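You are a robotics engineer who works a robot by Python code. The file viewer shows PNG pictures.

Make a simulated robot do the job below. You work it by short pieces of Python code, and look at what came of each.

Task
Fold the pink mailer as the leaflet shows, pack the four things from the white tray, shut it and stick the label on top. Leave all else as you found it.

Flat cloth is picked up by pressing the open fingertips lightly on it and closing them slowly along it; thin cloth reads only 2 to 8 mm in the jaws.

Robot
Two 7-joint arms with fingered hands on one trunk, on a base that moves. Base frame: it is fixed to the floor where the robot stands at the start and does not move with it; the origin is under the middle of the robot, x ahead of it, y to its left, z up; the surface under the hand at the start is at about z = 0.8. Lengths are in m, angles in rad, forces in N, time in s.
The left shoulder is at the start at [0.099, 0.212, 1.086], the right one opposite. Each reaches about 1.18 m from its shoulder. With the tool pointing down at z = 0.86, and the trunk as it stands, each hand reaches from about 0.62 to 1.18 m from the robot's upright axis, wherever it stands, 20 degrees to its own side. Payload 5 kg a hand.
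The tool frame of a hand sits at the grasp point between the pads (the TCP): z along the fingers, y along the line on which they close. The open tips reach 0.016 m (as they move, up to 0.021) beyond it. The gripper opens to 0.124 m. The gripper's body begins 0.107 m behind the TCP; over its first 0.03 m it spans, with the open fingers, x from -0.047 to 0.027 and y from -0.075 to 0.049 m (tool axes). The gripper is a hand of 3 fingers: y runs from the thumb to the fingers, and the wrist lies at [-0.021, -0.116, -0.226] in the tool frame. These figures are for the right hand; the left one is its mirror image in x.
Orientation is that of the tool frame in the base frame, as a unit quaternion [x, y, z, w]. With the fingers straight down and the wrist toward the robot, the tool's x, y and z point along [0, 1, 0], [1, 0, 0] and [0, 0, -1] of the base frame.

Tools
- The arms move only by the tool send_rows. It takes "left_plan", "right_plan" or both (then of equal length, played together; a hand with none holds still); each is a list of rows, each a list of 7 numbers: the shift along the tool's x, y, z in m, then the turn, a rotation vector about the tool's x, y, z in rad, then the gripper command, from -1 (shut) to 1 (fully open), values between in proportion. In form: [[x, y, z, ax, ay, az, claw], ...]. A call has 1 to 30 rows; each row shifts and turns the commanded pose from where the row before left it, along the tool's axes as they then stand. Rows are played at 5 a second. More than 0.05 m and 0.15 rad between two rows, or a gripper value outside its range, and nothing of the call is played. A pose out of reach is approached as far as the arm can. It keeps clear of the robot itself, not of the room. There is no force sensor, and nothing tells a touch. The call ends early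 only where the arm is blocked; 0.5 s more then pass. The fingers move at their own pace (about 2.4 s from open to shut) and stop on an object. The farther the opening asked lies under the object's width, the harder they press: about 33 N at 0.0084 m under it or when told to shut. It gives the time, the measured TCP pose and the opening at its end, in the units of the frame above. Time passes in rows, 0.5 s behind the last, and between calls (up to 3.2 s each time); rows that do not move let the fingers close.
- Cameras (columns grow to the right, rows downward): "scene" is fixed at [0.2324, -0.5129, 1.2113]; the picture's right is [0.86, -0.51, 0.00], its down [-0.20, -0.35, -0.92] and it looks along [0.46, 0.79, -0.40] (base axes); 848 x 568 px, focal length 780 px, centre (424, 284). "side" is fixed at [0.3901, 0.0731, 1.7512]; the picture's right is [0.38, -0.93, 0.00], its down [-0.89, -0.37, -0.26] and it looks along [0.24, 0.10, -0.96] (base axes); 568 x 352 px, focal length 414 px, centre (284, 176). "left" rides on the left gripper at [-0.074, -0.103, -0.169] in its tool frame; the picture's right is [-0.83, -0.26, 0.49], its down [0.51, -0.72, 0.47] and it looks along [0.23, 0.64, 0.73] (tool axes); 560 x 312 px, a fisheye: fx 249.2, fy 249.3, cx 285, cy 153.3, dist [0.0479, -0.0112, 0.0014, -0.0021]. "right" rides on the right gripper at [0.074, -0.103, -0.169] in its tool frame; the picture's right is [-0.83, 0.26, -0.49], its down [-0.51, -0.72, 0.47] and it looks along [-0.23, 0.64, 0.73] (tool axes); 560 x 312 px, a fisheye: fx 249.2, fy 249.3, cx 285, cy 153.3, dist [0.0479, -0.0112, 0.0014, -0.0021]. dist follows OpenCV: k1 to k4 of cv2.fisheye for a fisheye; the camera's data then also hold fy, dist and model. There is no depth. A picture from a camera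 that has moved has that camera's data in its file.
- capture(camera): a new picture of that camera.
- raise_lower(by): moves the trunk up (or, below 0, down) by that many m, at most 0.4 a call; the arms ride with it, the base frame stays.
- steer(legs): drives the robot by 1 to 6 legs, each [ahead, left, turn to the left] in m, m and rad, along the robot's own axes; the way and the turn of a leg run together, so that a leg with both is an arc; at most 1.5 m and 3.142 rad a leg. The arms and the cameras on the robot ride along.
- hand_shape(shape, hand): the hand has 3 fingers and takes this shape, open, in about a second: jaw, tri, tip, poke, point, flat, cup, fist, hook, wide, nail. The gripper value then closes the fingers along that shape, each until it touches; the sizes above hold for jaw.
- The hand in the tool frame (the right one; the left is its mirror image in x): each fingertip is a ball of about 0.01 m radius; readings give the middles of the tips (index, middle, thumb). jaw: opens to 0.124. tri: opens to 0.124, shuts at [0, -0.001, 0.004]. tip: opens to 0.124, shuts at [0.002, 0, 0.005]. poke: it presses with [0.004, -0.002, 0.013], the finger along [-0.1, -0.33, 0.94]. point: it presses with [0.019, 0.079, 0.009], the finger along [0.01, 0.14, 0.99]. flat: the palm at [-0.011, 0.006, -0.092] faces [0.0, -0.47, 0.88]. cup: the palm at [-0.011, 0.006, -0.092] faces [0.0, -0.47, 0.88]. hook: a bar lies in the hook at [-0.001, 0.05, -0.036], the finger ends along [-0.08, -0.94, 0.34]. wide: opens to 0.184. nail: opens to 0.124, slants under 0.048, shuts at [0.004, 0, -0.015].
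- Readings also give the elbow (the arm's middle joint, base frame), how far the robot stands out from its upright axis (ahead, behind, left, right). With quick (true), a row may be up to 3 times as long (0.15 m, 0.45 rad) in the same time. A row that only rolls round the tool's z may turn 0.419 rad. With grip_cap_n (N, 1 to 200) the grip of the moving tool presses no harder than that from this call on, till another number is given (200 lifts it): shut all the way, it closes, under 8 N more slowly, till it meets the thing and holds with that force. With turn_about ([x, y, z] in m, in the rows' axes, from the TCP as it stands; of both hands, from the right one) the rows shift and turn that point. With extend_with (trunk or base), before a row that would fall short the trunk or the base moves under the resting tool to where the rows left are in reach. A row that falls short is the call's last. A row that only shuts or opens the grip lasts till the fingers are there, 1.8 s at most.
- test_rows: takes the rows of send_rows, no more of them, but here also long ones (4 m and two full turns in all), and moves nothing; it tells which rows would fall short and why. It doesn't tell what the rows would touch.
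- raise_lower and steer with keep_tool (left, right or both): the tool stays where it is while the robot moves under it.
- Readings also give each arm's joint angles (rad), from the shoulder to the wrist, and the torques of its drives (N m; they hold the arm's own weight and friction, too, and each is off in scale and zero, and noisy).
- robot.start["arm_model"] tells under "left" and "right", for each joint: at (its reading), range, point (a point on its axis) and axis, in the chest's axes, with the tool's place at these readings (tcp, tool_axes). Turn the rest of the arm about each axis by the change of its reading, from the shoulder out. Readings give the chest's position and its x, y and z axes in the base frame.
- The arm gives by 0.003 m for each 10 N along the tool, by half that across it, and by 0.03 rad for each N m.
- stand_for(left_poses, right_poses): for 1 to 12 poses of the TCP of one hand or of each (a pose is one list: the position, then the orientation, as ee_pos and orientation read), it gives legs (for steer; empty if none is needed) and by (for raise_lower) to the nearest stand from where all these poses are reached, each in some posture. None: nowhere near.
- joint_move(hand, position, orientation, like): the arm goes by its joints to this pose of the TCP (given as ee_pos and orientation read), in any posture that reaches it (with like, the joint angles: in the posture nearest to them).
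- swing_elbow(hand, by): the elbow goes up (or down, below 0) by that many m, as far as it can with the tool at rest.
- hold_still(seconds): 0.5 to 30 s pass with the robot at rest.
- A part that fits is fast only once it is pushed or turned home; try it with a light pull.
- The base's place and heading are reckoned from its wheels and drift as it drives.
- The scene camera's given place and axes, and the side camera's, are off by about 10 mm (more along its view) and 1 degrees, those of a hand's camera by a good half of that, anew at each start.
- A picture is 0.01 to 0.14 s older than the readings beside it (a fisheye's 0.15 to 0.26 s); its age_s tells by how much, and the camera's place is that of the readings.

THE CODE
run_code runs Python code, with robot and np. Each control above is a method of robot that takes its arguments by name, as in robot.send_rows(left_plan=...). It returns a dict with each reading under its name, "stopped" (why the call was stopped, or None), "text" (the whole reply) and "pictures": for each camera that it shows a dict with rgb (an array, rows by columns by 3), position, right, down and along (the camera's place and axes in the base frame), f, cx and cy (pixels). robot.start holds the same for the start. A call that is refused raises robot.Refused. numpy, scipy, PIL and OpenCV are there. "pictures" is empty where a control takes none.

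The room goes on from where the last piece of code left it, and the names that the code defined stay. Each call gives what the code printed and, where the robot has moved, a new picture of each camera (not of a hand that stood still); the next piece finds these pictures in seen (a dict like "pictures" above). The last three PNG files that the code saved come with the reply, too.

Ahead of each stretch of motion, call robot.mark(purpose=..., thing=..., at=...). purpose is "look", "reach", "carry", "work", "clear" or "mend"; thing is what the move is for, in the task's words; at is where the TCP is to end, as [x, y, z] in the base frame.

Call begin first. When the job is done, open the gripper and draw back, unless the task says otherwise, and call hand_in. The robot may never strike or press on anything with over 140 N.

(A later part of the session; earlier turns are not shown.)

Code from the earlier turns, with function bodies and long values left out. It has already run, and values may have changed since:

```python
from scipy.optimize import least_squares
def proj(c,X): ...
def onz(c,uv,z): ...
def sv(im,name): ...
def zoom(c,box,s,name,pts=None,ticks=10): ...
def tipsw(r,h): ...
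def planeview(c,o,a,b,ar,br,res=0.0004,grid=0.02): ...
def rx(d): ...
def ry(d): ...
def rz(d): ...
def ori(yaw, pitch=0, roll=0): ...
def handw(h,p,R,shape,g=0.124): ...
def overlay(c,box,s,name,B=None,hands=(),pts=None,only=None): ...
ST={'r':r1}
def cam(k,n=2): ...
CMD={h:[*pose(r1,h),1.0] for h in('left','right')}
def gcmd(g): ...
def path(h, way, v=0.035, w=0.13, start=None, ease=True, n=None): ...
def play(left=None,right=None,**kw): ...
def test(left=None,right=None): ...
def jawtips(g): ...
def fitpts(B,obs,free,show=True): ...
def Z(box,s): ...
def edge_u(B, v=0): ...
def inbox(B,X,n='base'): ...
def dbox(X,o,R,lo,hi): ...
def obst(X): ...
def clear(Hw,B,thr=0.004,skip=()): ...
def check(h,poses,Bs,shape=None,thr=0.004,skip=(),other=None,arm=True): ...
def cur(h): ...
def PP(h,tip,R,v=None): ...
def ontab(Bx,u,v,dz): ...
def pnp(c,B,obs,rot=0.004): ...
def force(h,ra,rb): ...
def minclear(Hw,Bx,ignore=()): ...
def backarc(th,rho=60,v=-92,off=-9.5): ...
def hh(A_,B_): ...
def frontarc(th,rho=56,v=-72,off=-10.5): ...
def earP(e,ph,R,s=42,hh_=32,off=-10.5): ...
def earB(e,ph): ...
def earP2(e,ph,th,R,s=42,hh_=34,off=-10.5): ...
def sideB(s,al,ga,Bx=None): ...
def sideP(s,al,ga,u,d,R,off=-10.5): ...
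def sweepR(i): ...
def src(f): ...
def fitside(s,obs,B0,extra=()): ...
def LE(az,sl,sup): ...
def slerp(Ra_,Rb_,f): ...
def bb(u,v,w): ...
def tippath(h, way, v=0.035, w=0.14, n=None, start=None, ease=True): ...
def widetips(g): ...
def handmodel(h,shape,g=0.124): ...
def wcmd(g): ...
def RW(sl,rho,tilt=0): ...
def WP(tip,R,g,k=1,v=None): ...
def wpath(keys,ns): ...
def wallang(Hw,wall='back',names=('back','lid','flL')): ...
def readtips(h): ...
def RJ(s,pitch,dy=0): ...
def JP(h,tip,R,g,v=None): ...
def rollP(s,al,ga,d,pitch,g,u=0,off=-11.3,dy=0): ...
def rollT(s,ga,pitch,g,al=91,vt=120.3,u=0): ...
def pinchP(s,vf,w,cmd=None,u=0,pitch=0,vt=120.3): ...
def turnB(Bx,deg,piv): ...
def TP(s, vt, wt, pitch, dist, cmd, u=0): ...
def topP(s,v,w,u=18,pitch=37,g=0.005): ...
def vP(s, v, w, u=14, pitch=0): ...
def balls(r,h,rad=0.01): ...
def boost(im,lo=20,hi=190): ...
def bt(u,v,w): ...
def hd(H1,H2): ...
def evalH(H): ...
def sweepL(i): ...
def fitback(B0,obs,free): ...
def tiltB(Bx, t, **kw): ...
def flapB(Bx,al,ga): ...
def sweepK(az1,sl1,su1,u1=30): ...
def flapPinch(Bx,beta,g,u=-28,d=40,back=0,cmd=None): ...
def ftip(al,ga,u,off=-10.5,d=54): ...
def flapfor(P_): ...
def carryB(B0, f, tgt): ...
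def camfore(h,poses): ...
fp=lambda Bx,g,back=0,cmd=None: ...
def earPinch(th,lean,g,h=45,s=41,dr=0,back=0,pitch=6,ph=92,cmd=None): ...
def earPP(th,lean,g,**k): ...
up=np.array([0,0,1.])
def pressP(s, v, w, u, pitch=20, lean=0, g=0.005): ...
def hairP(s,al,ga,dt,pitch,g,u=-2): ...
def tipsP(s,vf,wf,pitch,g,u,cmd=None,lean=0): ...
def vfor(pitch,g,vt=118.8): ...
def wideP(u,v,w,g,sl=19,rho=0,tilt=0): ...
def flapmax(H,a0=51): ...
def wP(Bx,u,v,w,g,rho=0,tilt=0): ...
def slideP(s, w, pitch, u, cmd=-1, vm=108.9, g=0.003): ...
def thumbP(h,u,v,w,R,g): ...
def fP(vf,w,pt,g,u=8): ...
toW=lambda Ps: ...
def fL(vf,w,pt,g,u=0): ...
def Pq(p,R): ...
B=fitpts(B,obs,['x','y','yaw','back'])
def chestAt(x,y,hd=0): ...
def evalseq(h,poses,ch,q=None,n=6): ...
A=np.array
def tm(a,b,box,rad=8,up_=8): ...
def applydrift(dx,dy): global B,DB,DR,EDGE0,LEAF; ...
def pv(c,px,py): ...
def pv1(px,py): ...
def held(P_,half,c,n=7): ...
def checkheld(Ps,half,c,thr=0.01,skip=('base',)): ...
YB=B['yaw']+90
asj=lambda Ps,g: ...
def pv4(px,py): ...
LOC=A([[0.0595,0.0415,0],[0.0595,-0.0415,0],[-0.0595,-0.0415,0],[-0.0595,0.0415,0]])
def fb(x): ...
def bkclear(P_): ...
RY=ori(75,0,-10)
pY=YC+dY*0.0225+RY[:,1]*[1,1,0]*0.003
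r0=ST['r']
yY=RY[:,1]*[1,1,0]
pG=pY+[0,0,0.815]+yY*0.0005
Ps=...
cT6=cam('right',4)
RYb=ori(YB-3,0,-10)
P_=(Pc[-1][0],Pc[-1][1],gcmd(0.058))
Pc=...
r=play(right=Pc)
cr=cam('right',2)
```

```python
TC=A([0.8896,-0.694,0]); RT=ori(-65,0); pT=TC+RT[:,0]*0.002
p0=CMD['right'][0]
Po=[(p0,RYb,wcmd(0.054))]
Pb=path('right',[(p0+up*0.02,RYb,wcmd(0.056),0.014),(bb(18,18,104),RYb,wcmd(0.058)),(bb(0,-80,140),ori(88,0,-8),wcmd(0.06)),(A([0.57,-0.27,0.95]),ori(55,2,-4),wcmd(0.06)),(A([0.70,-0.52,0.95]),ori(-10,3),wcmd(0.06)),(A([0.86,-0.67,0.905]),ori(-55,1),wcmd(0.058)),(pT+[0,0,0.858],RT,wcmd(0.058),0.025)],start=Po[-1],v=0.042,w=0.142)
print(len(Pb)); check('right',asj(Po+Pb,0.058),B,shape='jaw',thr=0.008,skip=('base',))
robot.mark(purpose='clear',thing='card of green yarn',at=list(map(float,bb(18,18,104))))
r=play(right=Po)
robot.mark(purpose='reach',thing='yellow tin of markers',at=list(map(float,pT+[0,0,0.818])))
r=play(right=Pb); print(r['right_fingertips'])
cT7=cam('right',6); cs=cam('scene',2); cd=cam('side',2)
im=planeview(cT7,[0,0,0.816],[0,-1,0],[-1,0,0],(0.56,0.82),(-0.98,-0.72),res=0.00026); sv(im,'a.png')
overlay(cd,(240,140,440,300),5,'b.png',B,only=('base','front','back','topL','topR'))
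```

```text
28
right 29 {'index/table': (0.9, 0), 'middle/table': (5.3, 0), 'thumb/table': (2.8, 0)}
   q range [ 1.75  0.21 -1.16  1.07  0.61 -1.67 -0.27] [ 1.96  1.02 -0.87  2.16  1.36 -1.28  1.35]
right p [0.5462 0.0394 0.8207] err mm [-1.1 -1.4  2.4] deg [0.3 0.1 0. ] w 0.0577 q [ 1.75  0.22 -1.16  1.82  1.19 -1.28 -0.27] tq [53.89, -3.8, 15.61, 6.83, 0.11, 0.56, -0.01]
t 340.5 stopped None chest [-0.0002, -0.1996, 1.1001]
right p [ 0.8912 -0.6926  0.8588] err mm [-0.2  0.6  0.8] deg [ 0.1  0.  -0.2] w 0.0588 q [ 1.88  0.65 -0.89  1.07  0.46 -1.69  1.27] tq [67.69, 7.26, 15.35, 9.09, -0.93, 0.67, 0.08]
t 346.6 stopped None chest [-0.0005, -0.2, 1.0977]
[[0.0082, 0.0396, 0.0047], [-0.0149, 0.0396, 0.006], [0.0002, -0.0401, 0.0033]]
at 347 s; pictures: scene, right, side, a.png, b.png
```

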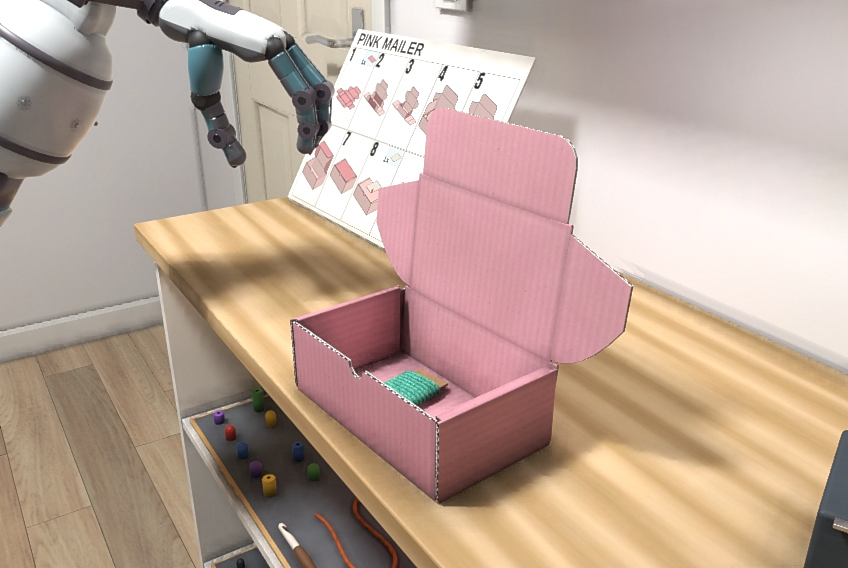

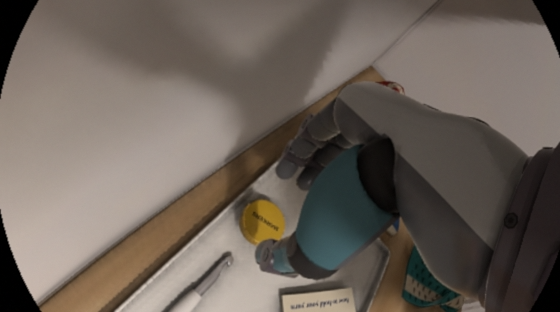

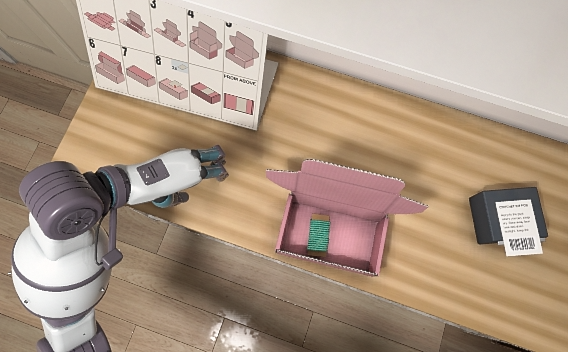

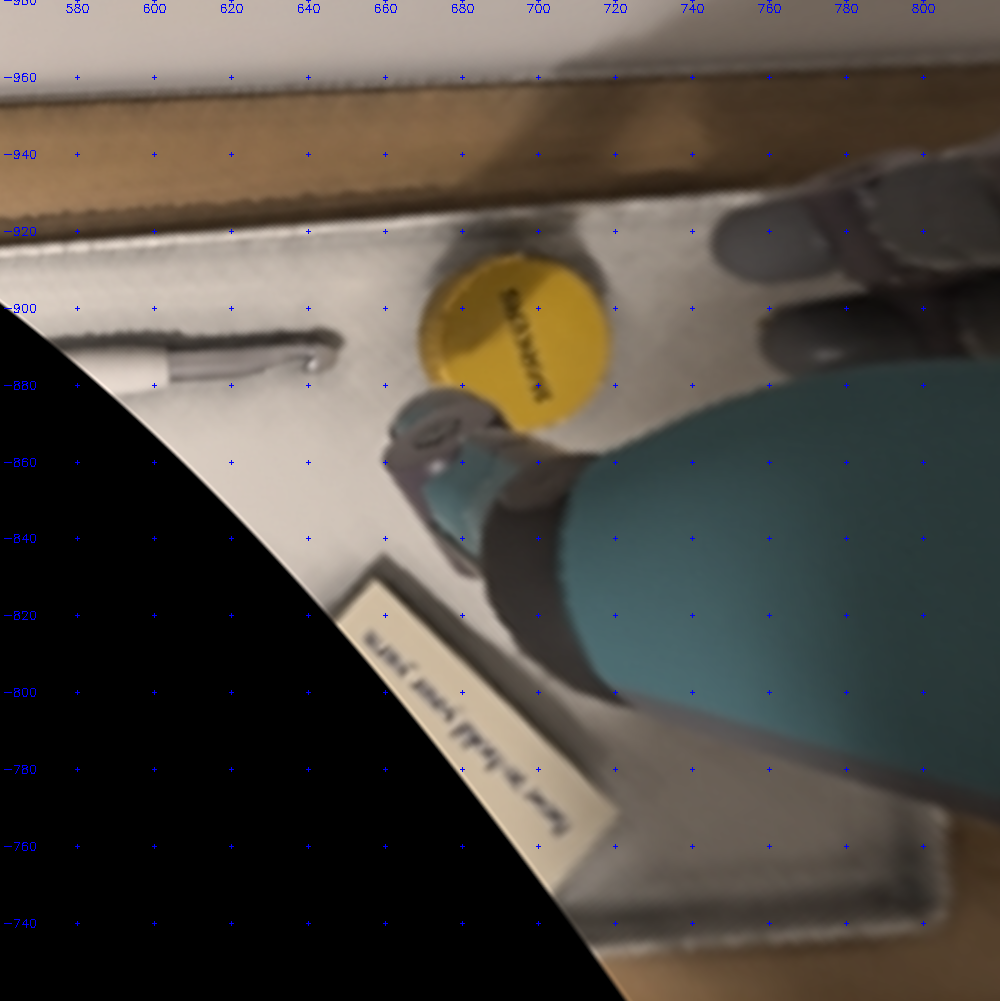

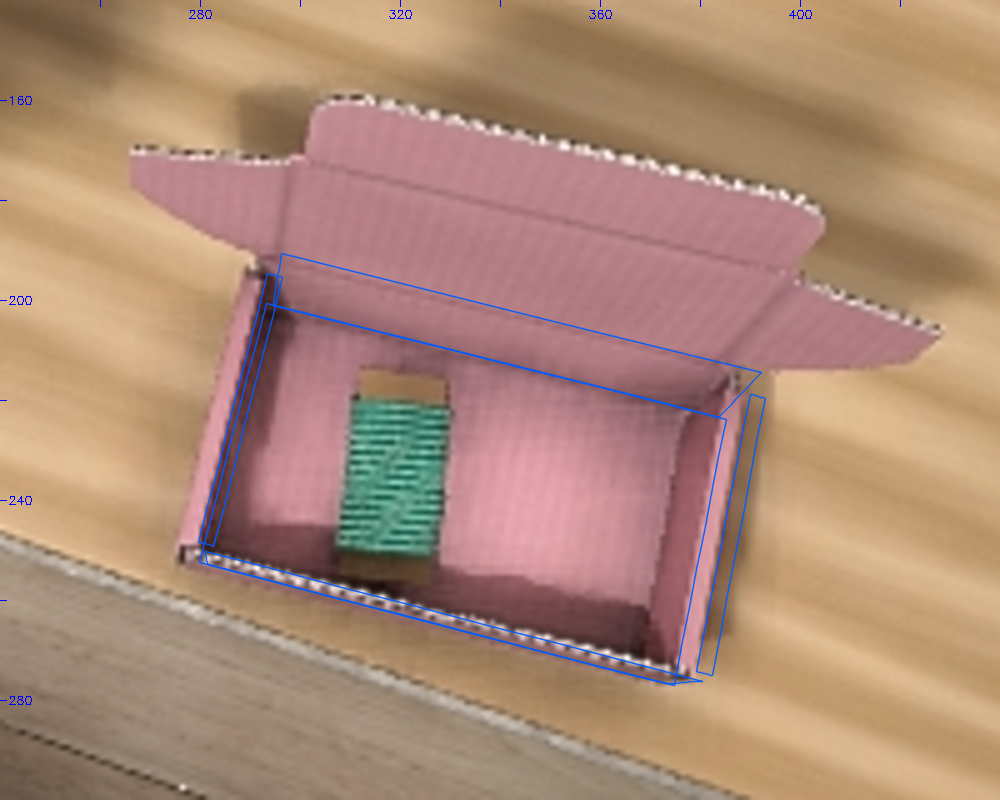

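```python
zb=Z((240,140),5)
def refit(cs,cd,extra=()):
    return None
obs=[(cs,'front',(-134.5,105),(293.5,321)),(cs,'outL',(-63,108.5),(297,386.5)),(cs,'outR',(-63,-182),(437.3,421)),(cs,'outR',(-63,-108.5),(437,500)),(cs,'lid',(253.5,-96.7),(572.5,225)),(cs,'lid',(253.5,96.7),(421,174.5)),
(cd,'outL',(-63,182),zb(182,558)),(cd,'outR',(-63,-182),zb(687,679)),(cd,'lid',(253.5,-96.7),zb(795,276)),(cd,'flL',(224,160.5),zb(132,150)),(cd,'flR',(224,-160.5),zb(941,330))]
B=fitpts(B,obs,['x','y','yaw','back']); YB=B['yaw']+90
print('yarn',np.round(inbox(B,onz(cd,[zb(362,371),zb(449,377),zb(436,582),zb(343,575)],0.811))))
TC=A([0.8903,-0.6945,0]); pT=TC+RT[:,0]*0.002
Ps=[(pT+[0,0,z],RT,wcmd(0.058)) for z in (0.846,0.832,0.822,0.8175)]
r0=ST['r']; r=play(right=Ps); print(np.round(tipsw(r,'right'),4),force('right',r0,r))
c=cam('right',3); zoom(c,(160,100,380,312),4,'a.png')
```

```text
{'x': 0.5261, 'y': 0.0191, 'yaw': 8.2, 'back': 83.5} res [0.7 0.7 1.3 2.3 1.  1.8 2.3 0.9 1.4 1.6 0.5]
yarn [[ 40.  48.   9.]
 [ 47.   9.   9.]
 [-45.  -5.   9.]
 [-51.  36.   9.]]
right p [ 0.8918 -0.6945  0.8202] err mm [-0.3 -0.8  2.7] deg [-0.1 -0.1 -0.2] w 0.0589 q [ 1.83  0.65 -0.9   1.06  0.45 -1.64  1.3 ] tq [65.07, 8.14, 13.47, 8.56, -0.55, 0.25, -0.18]
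t 347.8 stopped None chest [-0.0017, -0.2002, 1.0994]
[[ 0.9159 -0.727   0.8156]
 [ 0.8949 -0.7367  0.8143]
 [ 0.8752 -0.658   0.8168]] [1.  0.2 2.8]
at 348 s; pictures: scene, right, side, a.png
```

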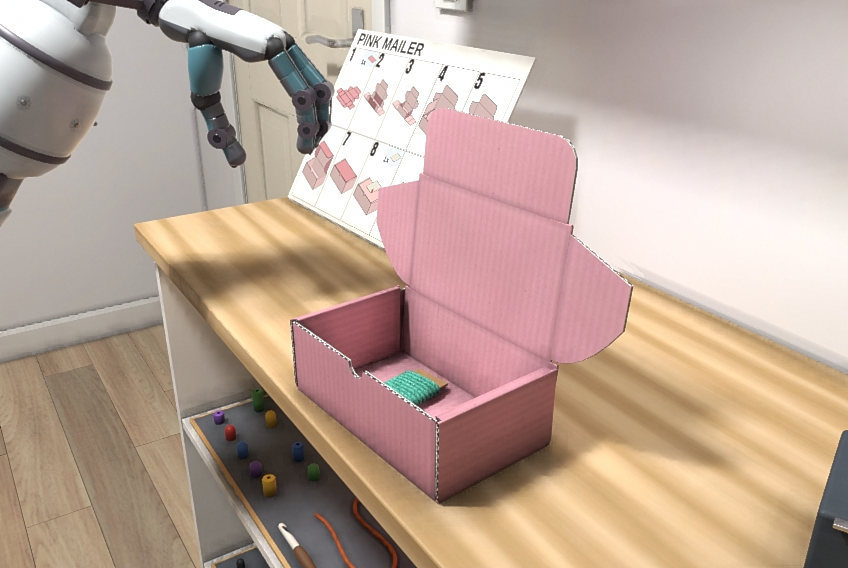

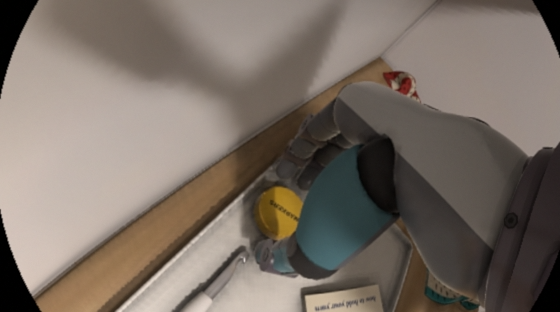

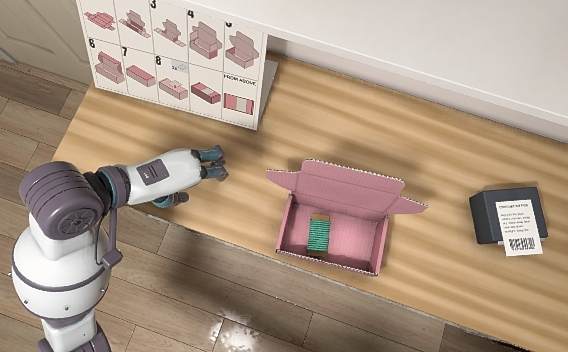

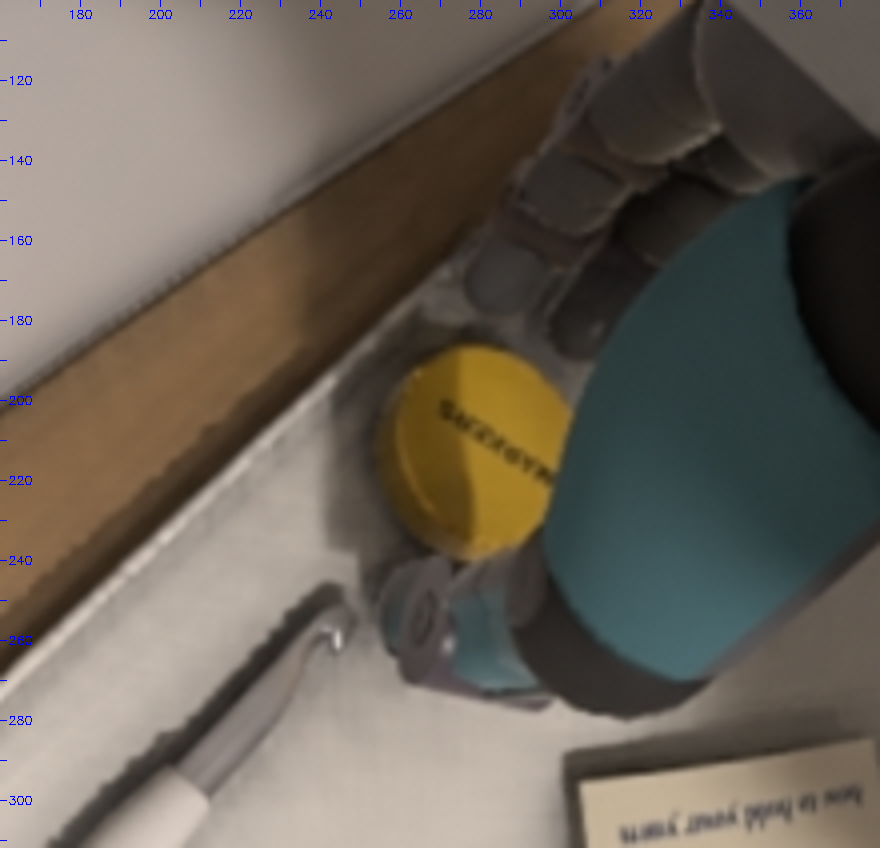

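```python
pG=pT+[0,0,0.8175]
r=play(right=[(pG,RT,-1.0),(pG,RT,-1.0)],grip_cap_n=15); print(np.round(tipsw(r,'right'),4),r['right_fingertips'])
robot.mark(purpose='carry',thing='yellow tin of markers',at=list(map(float,bb(5,-45,16))))
r=play(right=[(pG+A([-0.002*i,0,z]),RT,-1.0) for i,z in enumerate((0.004,0.012,0.026,0.044))]); print(np.round(tipsw(r,'right'),4),r['right_fingertips'])
c=cam('right',3); zoom(c,(160,100,380,312),4,'a.png')
def fat(H,R_,d=0.011):
    H=dict(H)
    for k in('index','middle'):
        v=H[k].copy(); n=len(v); wgt=np.interp(np.linspace(0,1,n),[0,0.7,1],[1,1,0]); v2=v.copy(); v2[:,:3]+=np.outer(wgt*d,R_[:,1]); H[k]=np.vstack([v,v2])
    return H
yarnp=A([bb(u_,v_,7) for u_ in np.linspace(-47,44,12) for v_ in np.linspace(-5+(u_+47)*0.15+4,40+(u_+47)*0.13-4,6)])
for yw in (30,45,60,75,90):
  for u_,v_ in ((0,-40),(5,-45),(-5,-45),(0,-50)):
    R_=ori(B['yaw']+yw,0); H=fat(handw('right',bb(u_,v_,17),R_,'jaw',0.056),R_)
    cl_={k:v for k,v in clear(H,B,0.03,skip=('base',)).items() if 'table' not in k}; Hh=np.concatenate(list(H.values()))
    print(yw,u_,v_,min(cl_.items(),key=lambda a:a[1]),round(float((np.linalg.norm(Hh[:,None,:3]-yarnp[None],axis=-1)-Hh[:,None,3]-0.006).min()*1000),1))
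```

```text
right p [ 0.8919 -0.6947  0.8206] err mm [-0.2 -1.   3.1] deg [-0.2 -0.3 -0.2] w 0.0401 q [ 1.83  0.65 -0.9   1.06  0.45 -1.64  1.3 ] tq [64.72, 7.27, 13.13, 8.37, -0.45, 0.28, 0.02]
t 348.7 stopped None chest [-0.0018, -0.2002, 1.0994]
[[ 0.9115 -0.7178  0.8157]
 [ 0.8902 -0.7264  0.8158]
 [ 0.878  -0.6661  0.8161]] [[0.0081, 0.0292, 0.0051], [-0.0149, 0.028, 0.0049], [-0.0006, -0.0318, 0.0043]]
right p [ 0.8847 -0.6925  0.8627] err mm [-1.4  1.2  1.2] deg [ 0.   0.  -0.2] w 0.0368 q [ 1.87  0.65 -0.88  1.09  0.46 -1.7   1.27] tq [67.79, 7.52, 14.46, 9.54, -0.85, 0.48, -0.02]
t 350.1 stopped None chest [-0.0013, -0.2004, 1.0994]
[[ 0.9042 -0.7127  0.8584]
 [ 0.8811 -0.7229  0.8581]
 [ 0.8722 -0.6655  0.8603]] [[0.0092, 0.0265, 0.0043], [-0.016, 0.0261, 0.0046], [0.0, -0.0298, 0.0024]]
30 0 -40 ('middle/back', -7.2) 8.5
30 5 -45 ('middle/back', -12.2) 14.0
30 -5 -45 ('middle/back', -2.2) 12.5
30 0 -50 ('middle/back', -7.2) 18.1
45 0 -40 ('middle/back', -0.7) 1.1
45 5 -45 ('middle/back', -5.6) 6.6
45 -5 -45 ('middle/back', 4.3) 5.2
45 0 -50 ('middle/back', -0.7) 10.3
60 0 -40 ('middle/back', 9.6) -4.2
60 5 -45 ('middle/back', 4.6) 1.5
60 -5 -45 ('thumb/topR', 8.8) -0.2
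60 0 -50 ('thumb/topR', 3.8) 4.7
75 0 -40 ('thumb/topR', 10.1) -6.9
75 5 -45 ('thumb/topR', 5.1) -1.8
75 -5 -45 ('thumb/topR', 5.1) -3.3
75 0 -50 ('thumb/topR', 0.1) 1.8
90 0 -40 ('thumb/topR', 8.8) -7.0
90 5 -45 ('thumb/topR', 3.8) -2.6
90 -5 -45 ('thumb/topR', 3.8) -3.9
90 0 -50 ('thumb/topR', -1.1) 1.5
at 350 s; pictures: scene, right, side, a.png
```

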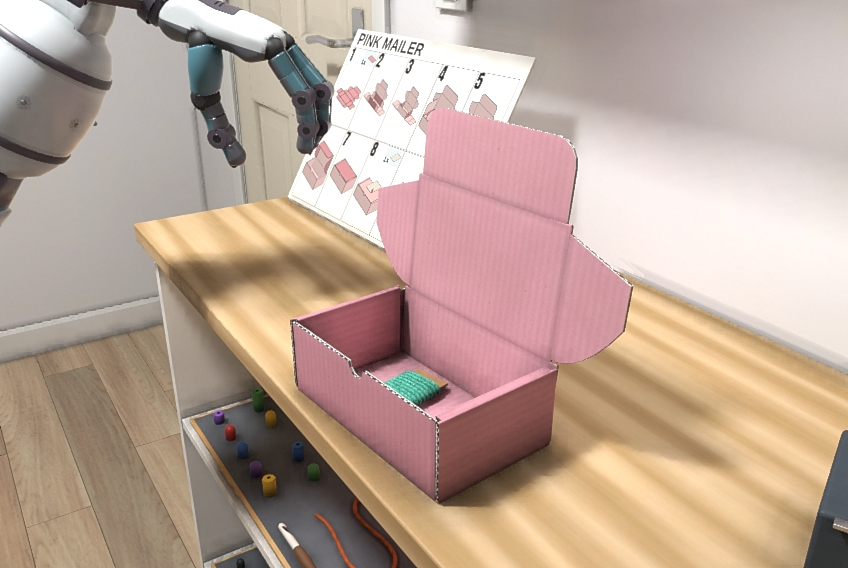

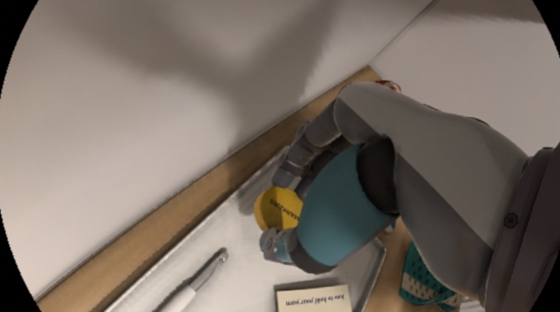

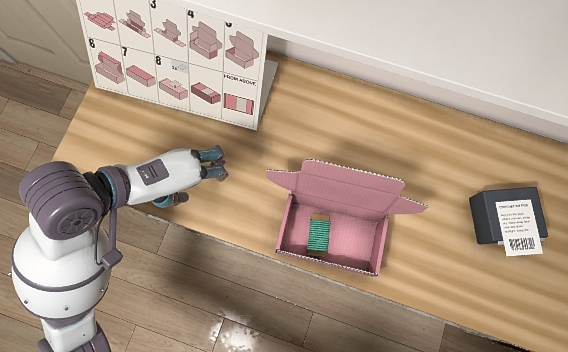

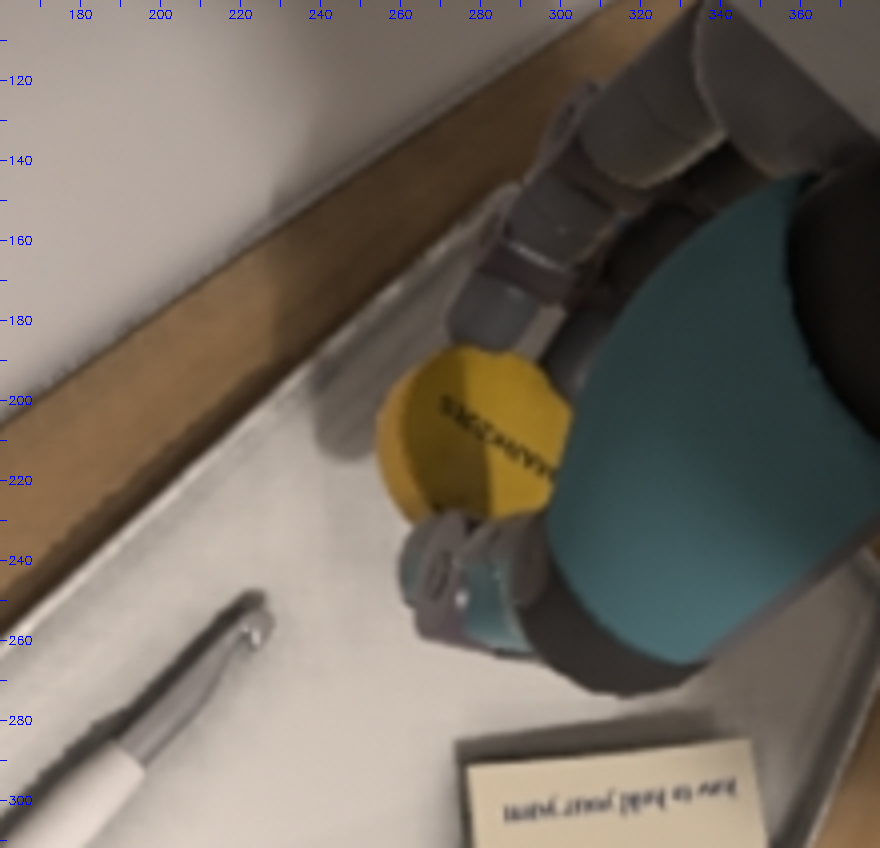

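```python
RTb=ori(B['yaw']+49,0); pE=bb(-6,-47,14.5)
def checkfat(Ps,g,thr=0.008,skip=('base',)):
    w={}
    for i,P_ in enumerate(Ps):
        for k,d in clear(fat(handw('right',P_[0],P_[1],'jaw',g),P_[1]),B,thr,skip).items():
            if 'table' not in k and (k not in w or d<w[k][0]): w[k]=(d,i)
    print('fat',w)
Pc=path('right',[(A([0.83,-0.655,0.905]),ori(-55,0),-1.0),(A([0.60,-0.48,0.925]),ori(-5,0),-1.0),(A([0.525,-0.26,0.93]),ori(35,0),-1.0),(bb(-14,-90,122),RTb,-1.0),(bb(-7,-48,98),RTb,-1.0),(pE+up*0.02,RTb,-1.0,0.022),(pE,RTb,-1.0,0.008)],v=0.042,w=0.135)
print(len(Pc)); checkfat(Pc,0.038); checkfat(Pc[-1:],0.05); check('right',asj(Pc,0.038),None,shape='jaw',thr=0.0); test(right=Pc)
r=play(right=Pc); print(np.round(inbox(B,tipsw(r,'right')),1),r['right_fingertips'])
cr=cam('right',2); zoom(cr,(100,60,400,312),3.6,'a.png')
```

```text
27
fat {}
fat {}
right 27 {}
   q range [ 1.76  0.37 -1.29  1.19  0.49 -1.77  0.55] [ 1.93  1.1  -0.88  2.31  1.16 -1.29  1.26]
every row is in reach
right fingertips at the last pose, as now bent (base frame): [[0.532, -0.001, 0.811], [0.552, -0.015, 0.812], [0.509, -0.054, 0.813]]
right p [ 0.5247 -0.0272  0.8188] err mm [-2.2  1.1  2.5] deg [ 0.2 -0.2  0.3] w 0.0339 q [ 1.69  0.34 -1.13  2.04  0.92 -1.42  0.47] tq [46.09, 1.13, 11.96, 5.9, -0.19, 0.25, -0.09]
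t 356.0 stopped None chest [-0.0014, -0.2009, 1.0971]
[[  2.4 -20.2  11.7]
 [ 20.1 -35.2  12.1]
 [-27.6 -67.9  12.8]] [[0.0087, 0.026, 0.0054], [-0.0145, 0.0262, 0.005], [0.0003, -0.0297, 0.0041]]
at 356 s; pictures: scene, right, side, a.png
```

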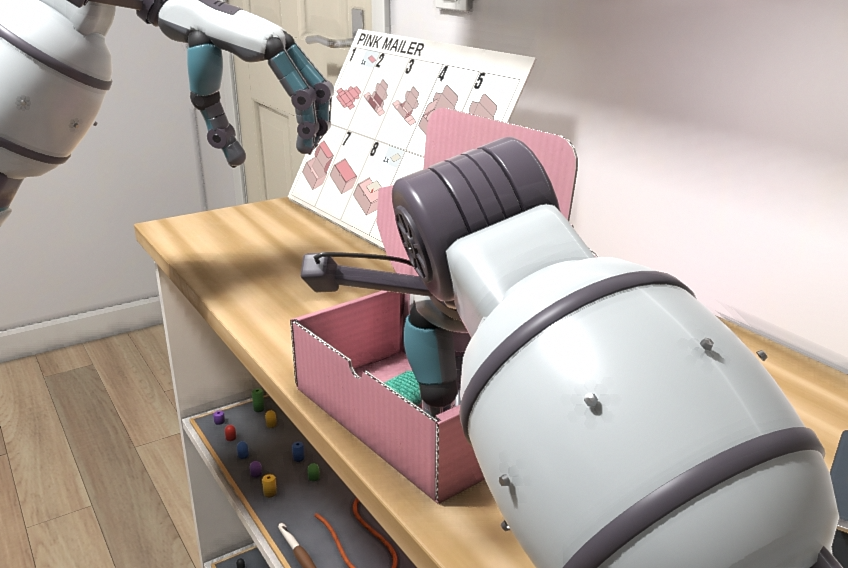

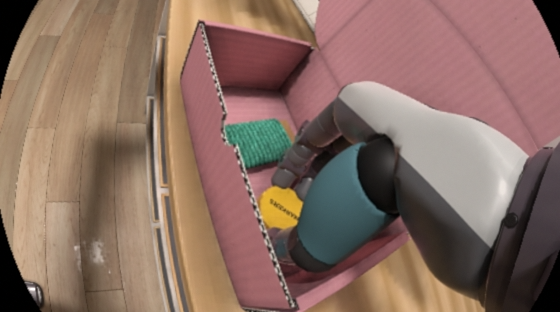

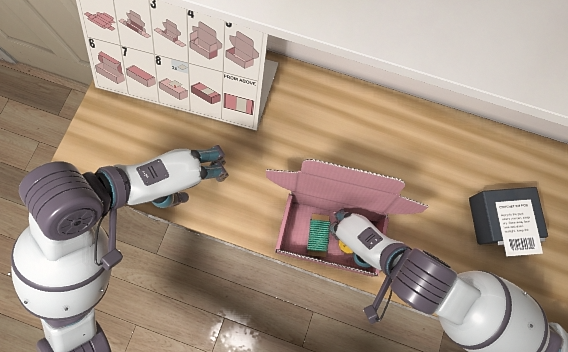

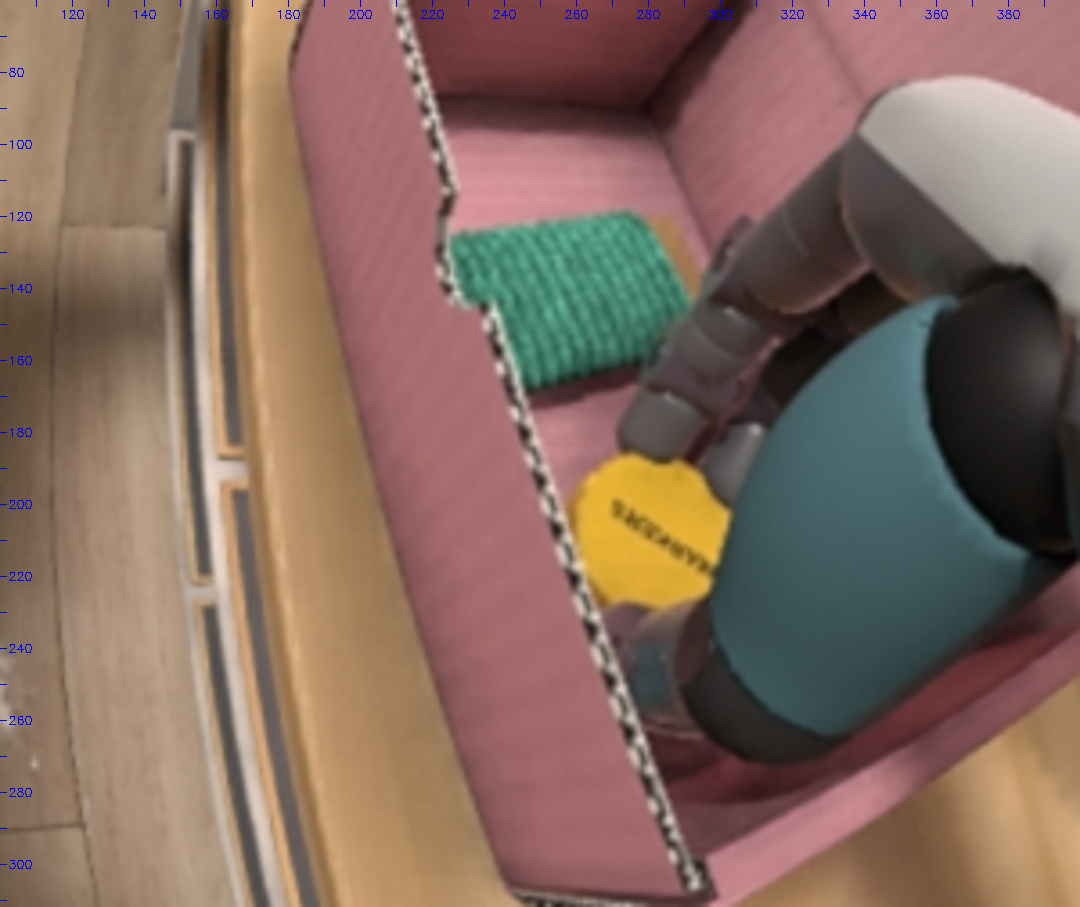

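```python
def pv7(px,py): return proj(cT7,A([0.98-py*0.00026,-(0.56+px*0.00026),0.816]))[0]
ob=[(cT7,0,pv7(373,578)),(cT7,1,pv7(620,813)),(cT6,3,(172.1,232.9)),(cT6,2,(75.6,294.7))]
def fb(x):
    R_=rz(x[3])@ry(x[4])@rx(x[5]); X=LOC@R_.T+x[:3]; n=R_[:,2]
    rimz=[(x[2]-(n[0]*(p[0]-x[0])+n[1]*(p[1]-x[1]))/n[2]-0.0062-0.815)*1000 for p in ((0.7165,-0.605),(0.7225,-0.678))]
    return np.r_[np.concatenate([proj(c,X[i])[0]-uv for c,i,uv in ob]),(X[0,2]-0.8113)*1000,np.array(rimz)*0.7]
s=least_squares(fb,[0.75,-0.65,0.817,-43,4,-3],x_scale=[.001,.001,.001,1,1,1]); x=s.x; RBK=rz(x[3])@ry(x[4])@rx(x[5]); CBK=x[:3]
print(np.round(x,4),np.round(s.fun,1)); print(np.round(LOC@RBK.T+CBK,4))
for off in (0,-0.006,-0.012):
    print(off,np.round(A([[0.0595,off+0.0085,0],[0.0595,off-0.016,0],[-0.0595,off,0]])@RBK.T+CBK,4).tolist())
```

```text
[  0.7547  -0.6461   0.8182 -43.9919   3.2547  -4.6105] [ 0.6  2.3 -0.3  2.4  0.1  2.2  1.4  0.6  0.2 -0.1  0.5]
[[ 0.826  -0.6575  0.8115]
 [ 0.7688 -0.7173  0.8181]
 [ 0.6833 -0.6348  0.8249]
 [ 0.7405 -0.575   0.8182]]
0 [[0.8033, -0.6813, 0.8141], [0.7864, -0.6989, 0.8161], [0.7119, -0.6049, 0.8216]]
-0.006 [[0.7991, -0.6856, 0.8146], [0.7823, -0.7032, 0.8166], [0.7078, -0.6092, 0.822]]
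-0.012 [[0.795, -0.6899, 0.8151], [0.7781, -0.7076, 0.8171], [0.7037, -0.6135, 0.8225]]
at 356 s; pictures: none, as the robot has not moved
```

```python
RB=ori(-44,-1.5); pB=(CBK+RBK[:,1]*-0.005)*[1,1,0]
p0=CMD['right'][0]; Po=[(p0+up*0.001,RTb,wcmd(0.05))]
Pb=path('right',[(p0+up*0.02,RTb,wcmd(0.052),0.014),(bb(-8,-49,102),RTb,wcmd(0.054)),(bb(-20,-120,135),ori(48,2),wcmd(0.065)),(A([0.545,-0.29,0.945]),ori(20,3),wcmd(0.095)),(A([0.66,-0.53,0.94]),ori(-25,2),wcmd(0.125)),(pB+[-0.01,0.01,0.89],ori(-42,0),wcmd(0.134)),(pB+[0,0,0.862],RB,wcmd(0.134),0.02)],start=Po[-1],v=0.042,w=0.142)
print(len(Pb)); checkfat(Po+Pb[:6],0.054); check('right',asj(Pb[6:],0.12),B,shape='jaw',thr=0.012,arm=False)
robot.mark(purpose='clear',thing='yellow tin of markers',at=list(map(float,bb(-8,-49,102))))
r=play(right=Po)
robot.mark(purpose='reach',thing='booklet',at=list(map(float,pB+[0,0,0.82])))
r=play(right=Pb); print(r['right_fingertips'])
cT8=cam('right',6); cs=cam('scene',2); cd=cam('side',2)
overlay(cT8,(140,100,400,312),4,'a.png',None,pts=LOC@RBK.T+CBK)
overlay(cd,(240,140,440,300),5,'b.png',B,only=('base','front','back','topL','topR'))
```

```text
22
fat {'middle/back': (7.8, 0)}
right 16 {}
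right p [ 0.5243 -0.0276  0.8184] err mm [-2.6  0.7  1.1] deg [-0.1  0.1  0.2] w 0.0478 q [ 1.69  0.34 -1.13  2.04  0.92 -1.42  0.47] tq [49.4, -1.78, 14.78, 6.27, -0.1, 0.56, 0.09]
t 357.8 stopped None chest [-0.0013, -0.201, 1.097]
right p [ 0.7502 -0.651   0.8638] err mm [-1.  -1.3  1.8] deg [-0.2  0.2  0.2] w 0.1306 q [ 1.67  0.95 -0.81  1.69  0.68 -1.72  1.19] tq [51.87, 13.76, 17.98, 6.48, -0.79, 0.62, -0.01]
t 362.7 stopped None chest [-0.0009, -0.2008, 1.0971]
[[0.0087, 0.0712, 0.004], [-0.0158, 0.0772, 0.0018], [-0.0002, -0.0769, -0.0007]]
at 363 s; pictures: scene, right, side, a.png, b.png
```

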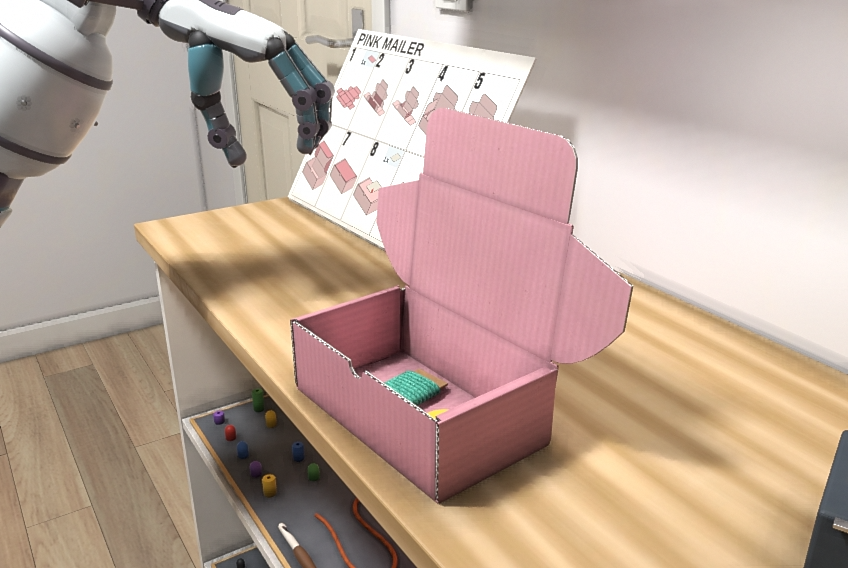

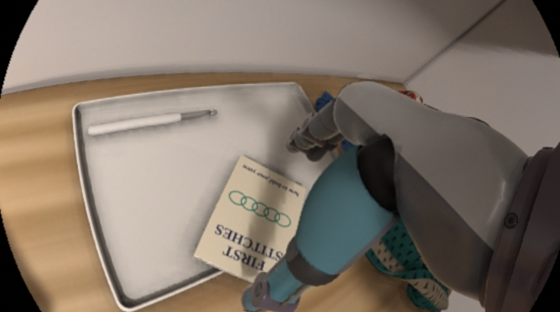

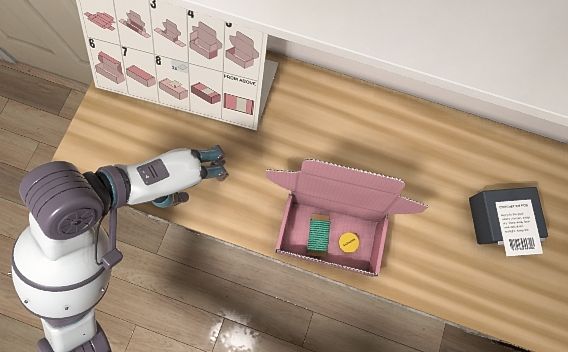

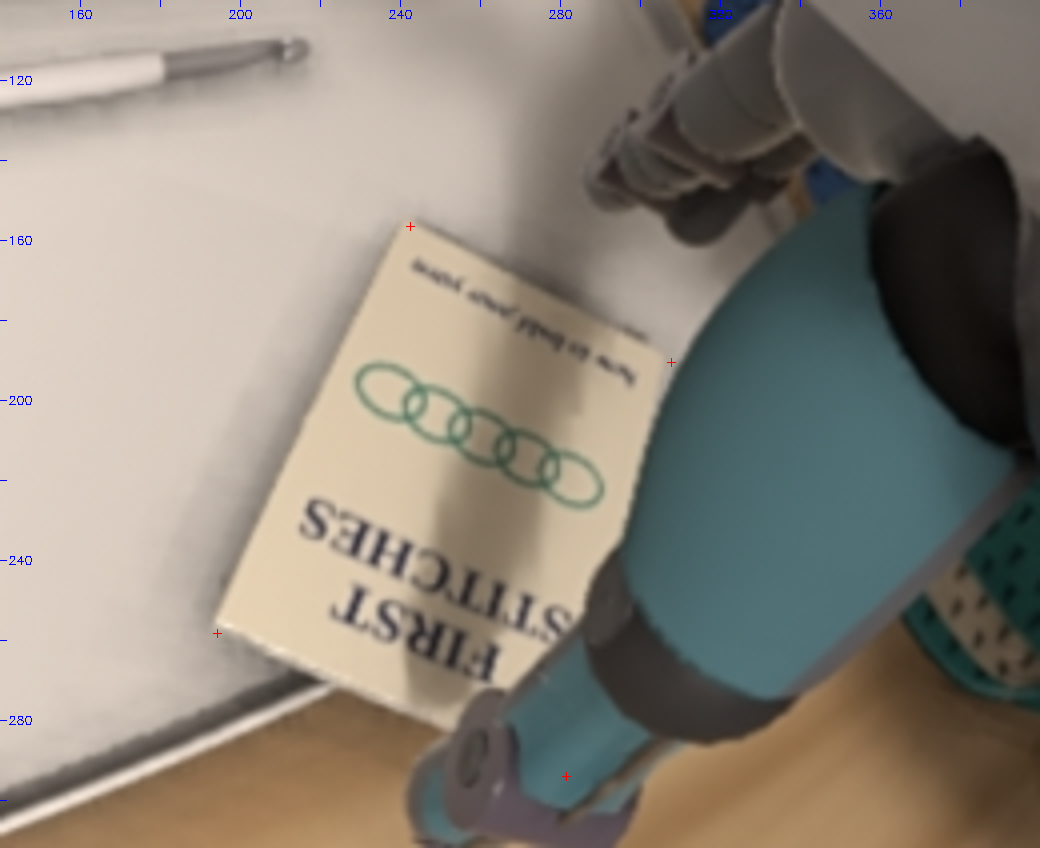

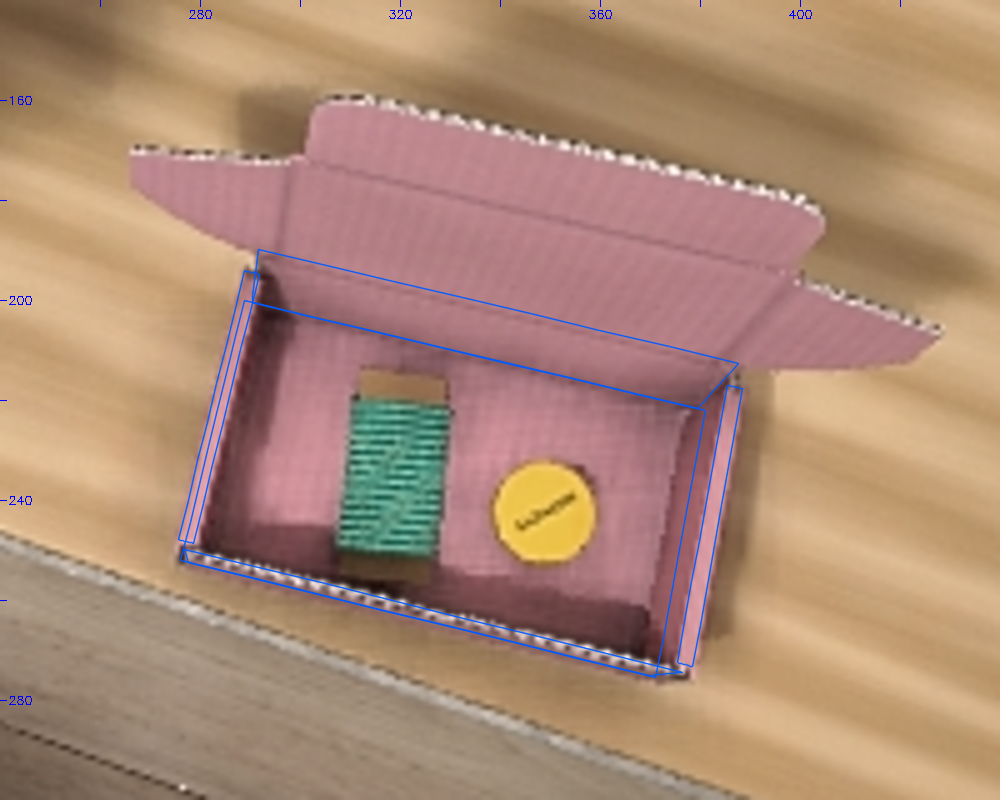

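```python
dB=RBK[:,0]*[1,1,0]; pB=(CBK+RBK[:,1]*-0.004)*[1,1,0]+dB*0.004+A([0.001,0.001,0])
Ps=[(pB+[0,0,z],RB,wcmd(0.134)) for z in (0.85,0.836,0.826,0.8195,0.8175)]
r0=ST['r']; r=play(right=Ps); print(np.round(tipsw(r,'right'),4),r['right_fingertips'],force('right',r0,r))
print(np.round((tipsw(r,'right')-CBK)@RBK*1000,1))
c=cam('right',3); zoom(c,(180,80,380,312),4,'a.png')
```

```text
right p [ 0.7544 -0.6499  0.8179] err mm [-1.4  0.9  0.4] deg [-0.4 -0.   0.1] w 0.1308 q [ 1.61  0.94 -0.82  1.67  0.65 -1.66  1.21] tq [50.92, 13.99, 18.02, 6.44, -0.61, 0.55, -0.11]
t 364.2 stopped None chest [-0.0011, -0.2008, 1.0971]
[[ 0.8116 -0.693   0.8124]
 [ 0.799  -0.7148  0.8145]
 [ 0.6989 -0.5967  0.8202]] [[0.0087, 0.0712, 0.004], [-0.0158, 0.0772, 0.0018], [-0.0002, -0.0769, -0.0007]] [ 0.2 -0.2  0.7]
[[ 73.7   5.9  -1.2]
 [ 79.7 -18.7  -0.6]
 [-74.4  -3.   -2.4]]
at 364 s; pictures: scene, right, side, a.png
```

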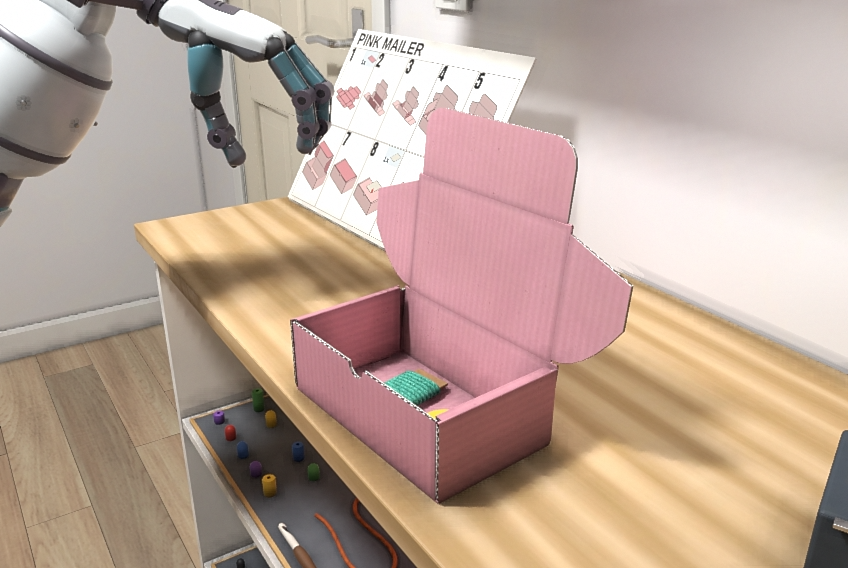

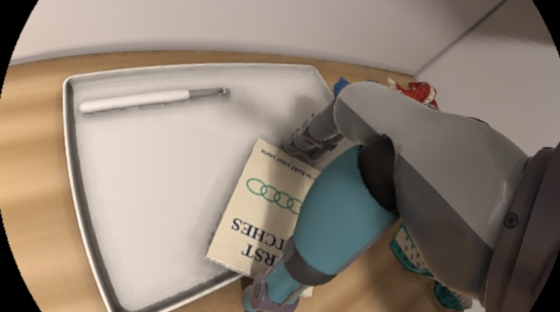

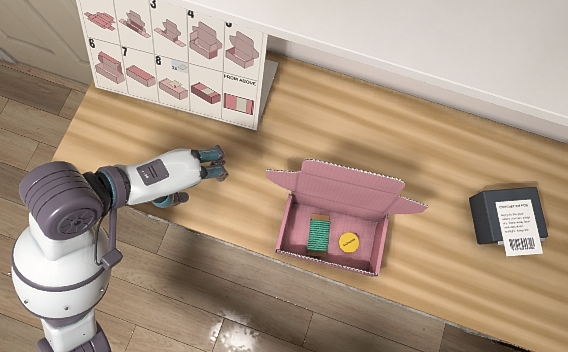

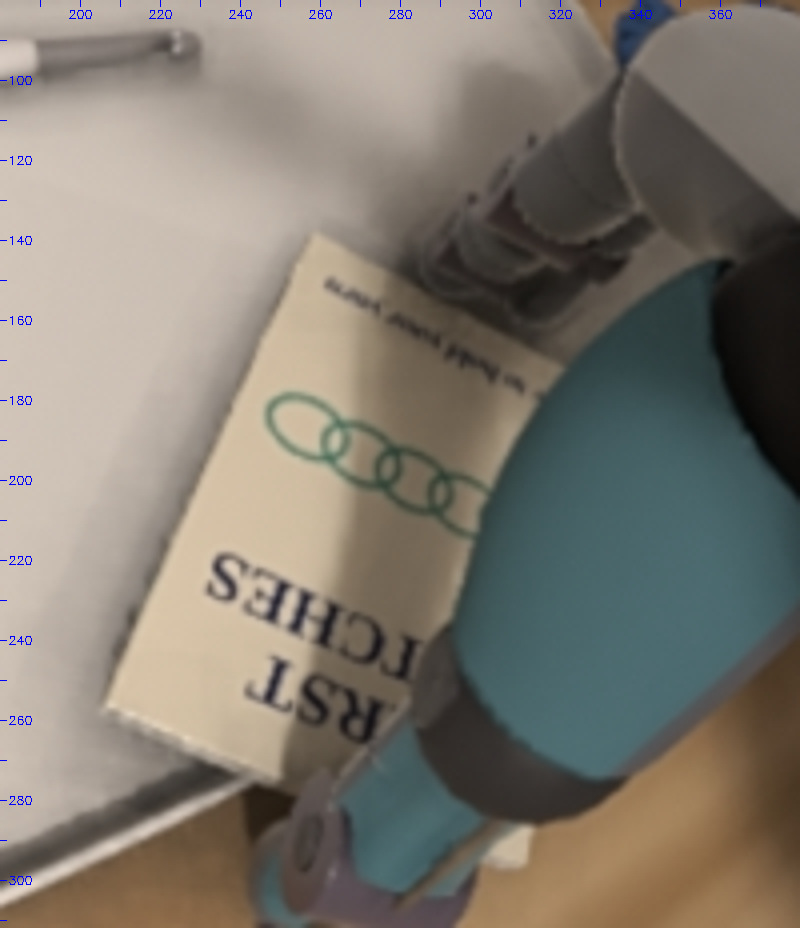

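```python
OFF=-0.021
RW_=ori(46,-2,0); print(np.round(RW_.T@RBK,3))
cW=CBK+RBK[:,0]*OFF+A([0.001,0.001,0]); pW=cW*[1,1,0]+RW_[:,1]*[1,1,0]*0.001+[0,0,0.8195]
for g in (0.098,0.083): print(np.round(pW+jawtips(g)@RW_.T,4).tolist(),np.round((pW+jawtips(g)@RW_.T-CBK)@RBK*1000,1).tolist())
# booklet in the tool frame
bkT=(A([[a,b,-0.003] for a in np.linspace(-0.0595,0.0595,13) for b in np.linspace(-0.0415,0.0415,9)])@RBK.T+CBK+A([0.001,0.001,0])-pW)@RW_
def bkW(P_): return bkT@P_[1].T+P_[0]
for pt,rl,u_,v_,w_ in ((10,25,0,8,60),(12,25,0,8,56),(15,20,1,8,48),(15,15,1,8,44),(18,12,2,8,42),(20,10,3,8,42),(15,25,1,8,54),(20,20,3,8,50)):
    P_=(bb(u_,v_,w_),ori(B['yaw'],pt,rl)); H=handw('right',P_[0],P_[1],'jaw',0.084)
    cl_={k:v for k,v in clear(H,B,0.006,skip=('base',)).items() if 'table' not in k}
    X=inbox(B,bkW(P_)); print(pt,rl,u_,w_,cl_,'book u',np.round([X[:,0].min(),X[:,0].max()]),'v',np.round([X[:,1].min(),X[:,1].max()]),'corners w',np.round(X[[0,8,-9,-1],2]))
```

```text
[[-0.998  0.005 -0.057]
 [ 0.002  0.999  0.046]
 [ 0.057  0.045 -0.997]]
[[0.7759, -0.5822, 0.8129], [0.7937, -0.5986, 0.8126], [0.6999, -0.6727, 0.8177]] [[-28.8, 61.1, -2.1], [-4.6, 61.6, -0.9], [-20.9, -56.9, -6.3]]
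[[0.7708, -0.5877, 0.8129], [0.7886, -0.6039, 0.8129], [0.7051, -0.6673, 0.817]] [[-28.7, 53.6, -2.6], [-4.6, 54.1, -1.2], [-20.8, -49.4, -6.3]]
10 25 0 60 {'index/back': 5.7, 'index/lid': 5.5, 'middle/back': 3.8, 'middle/lid': 4.0, 'thumb/front': -1.4} book u [-42.  42.] v [-63.  46.] corners w [70. 80. 14. 24.]
12 25 0 56 {'index/back': 5.7, 'middle/back': 3.9, 'middle/lid': 5.1, 'thumb/front': -2.6} book u [-42.  42.] v [-64.  46.] corners w [65. 77.  9. 21.]
15 20 1 48 {'index/back': 4.4, 'index/lid': 5.7, 'middle/back': 2.9, 'thumb/front': -4.0} book u [-40.  43.] v [-68.  48.] corners w [52. 68.  5. 22.]
15 15 1 44 {'index/back': 3.9, 'index/lid': 5.8, 'middle/back': 2.6, 'thumb/front': -4.9} book u [-40.  43.] v [-70.  48.] corners w [44. 61.  7. 24.]
18 12 2 42 {'index/back': 3.5, 'middle/back': 2.3, 'thumb/front': -6.3} book u [-39.  43.] v [-71.  48.] corners w [38. 60.  7. 29.]
20 10 3 42 {'index/back': 3.1, 'middle/back': 2.0, 'middle/lid': 6.0, 'thumb/front': -7.1} book u [-37.  44.] v [-72.  48.] corners w [35. 60.  8. 33.]
15 25 1 54 {'index/back': 5.2, 'index/lid': 5.9, 'middle/back': 3.4, 'middle/lid': 5.2, 'thumb/front': -3.4} book u [-40.  43.] v [-65.  47.] corners w [61. 77.  5. 21.]
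20 20 3 50 {'index/back': 4.1, 'index/lid': 5.6, 'middle/back': 2.6, 'middle/lid': 5.4, 'thumb/front': -5.3} book u [-37.  44.] v [-69.  49.] corners w [50. 74.  4. 27.]
at 364 s; pictures: none, as the robot has not moved
```

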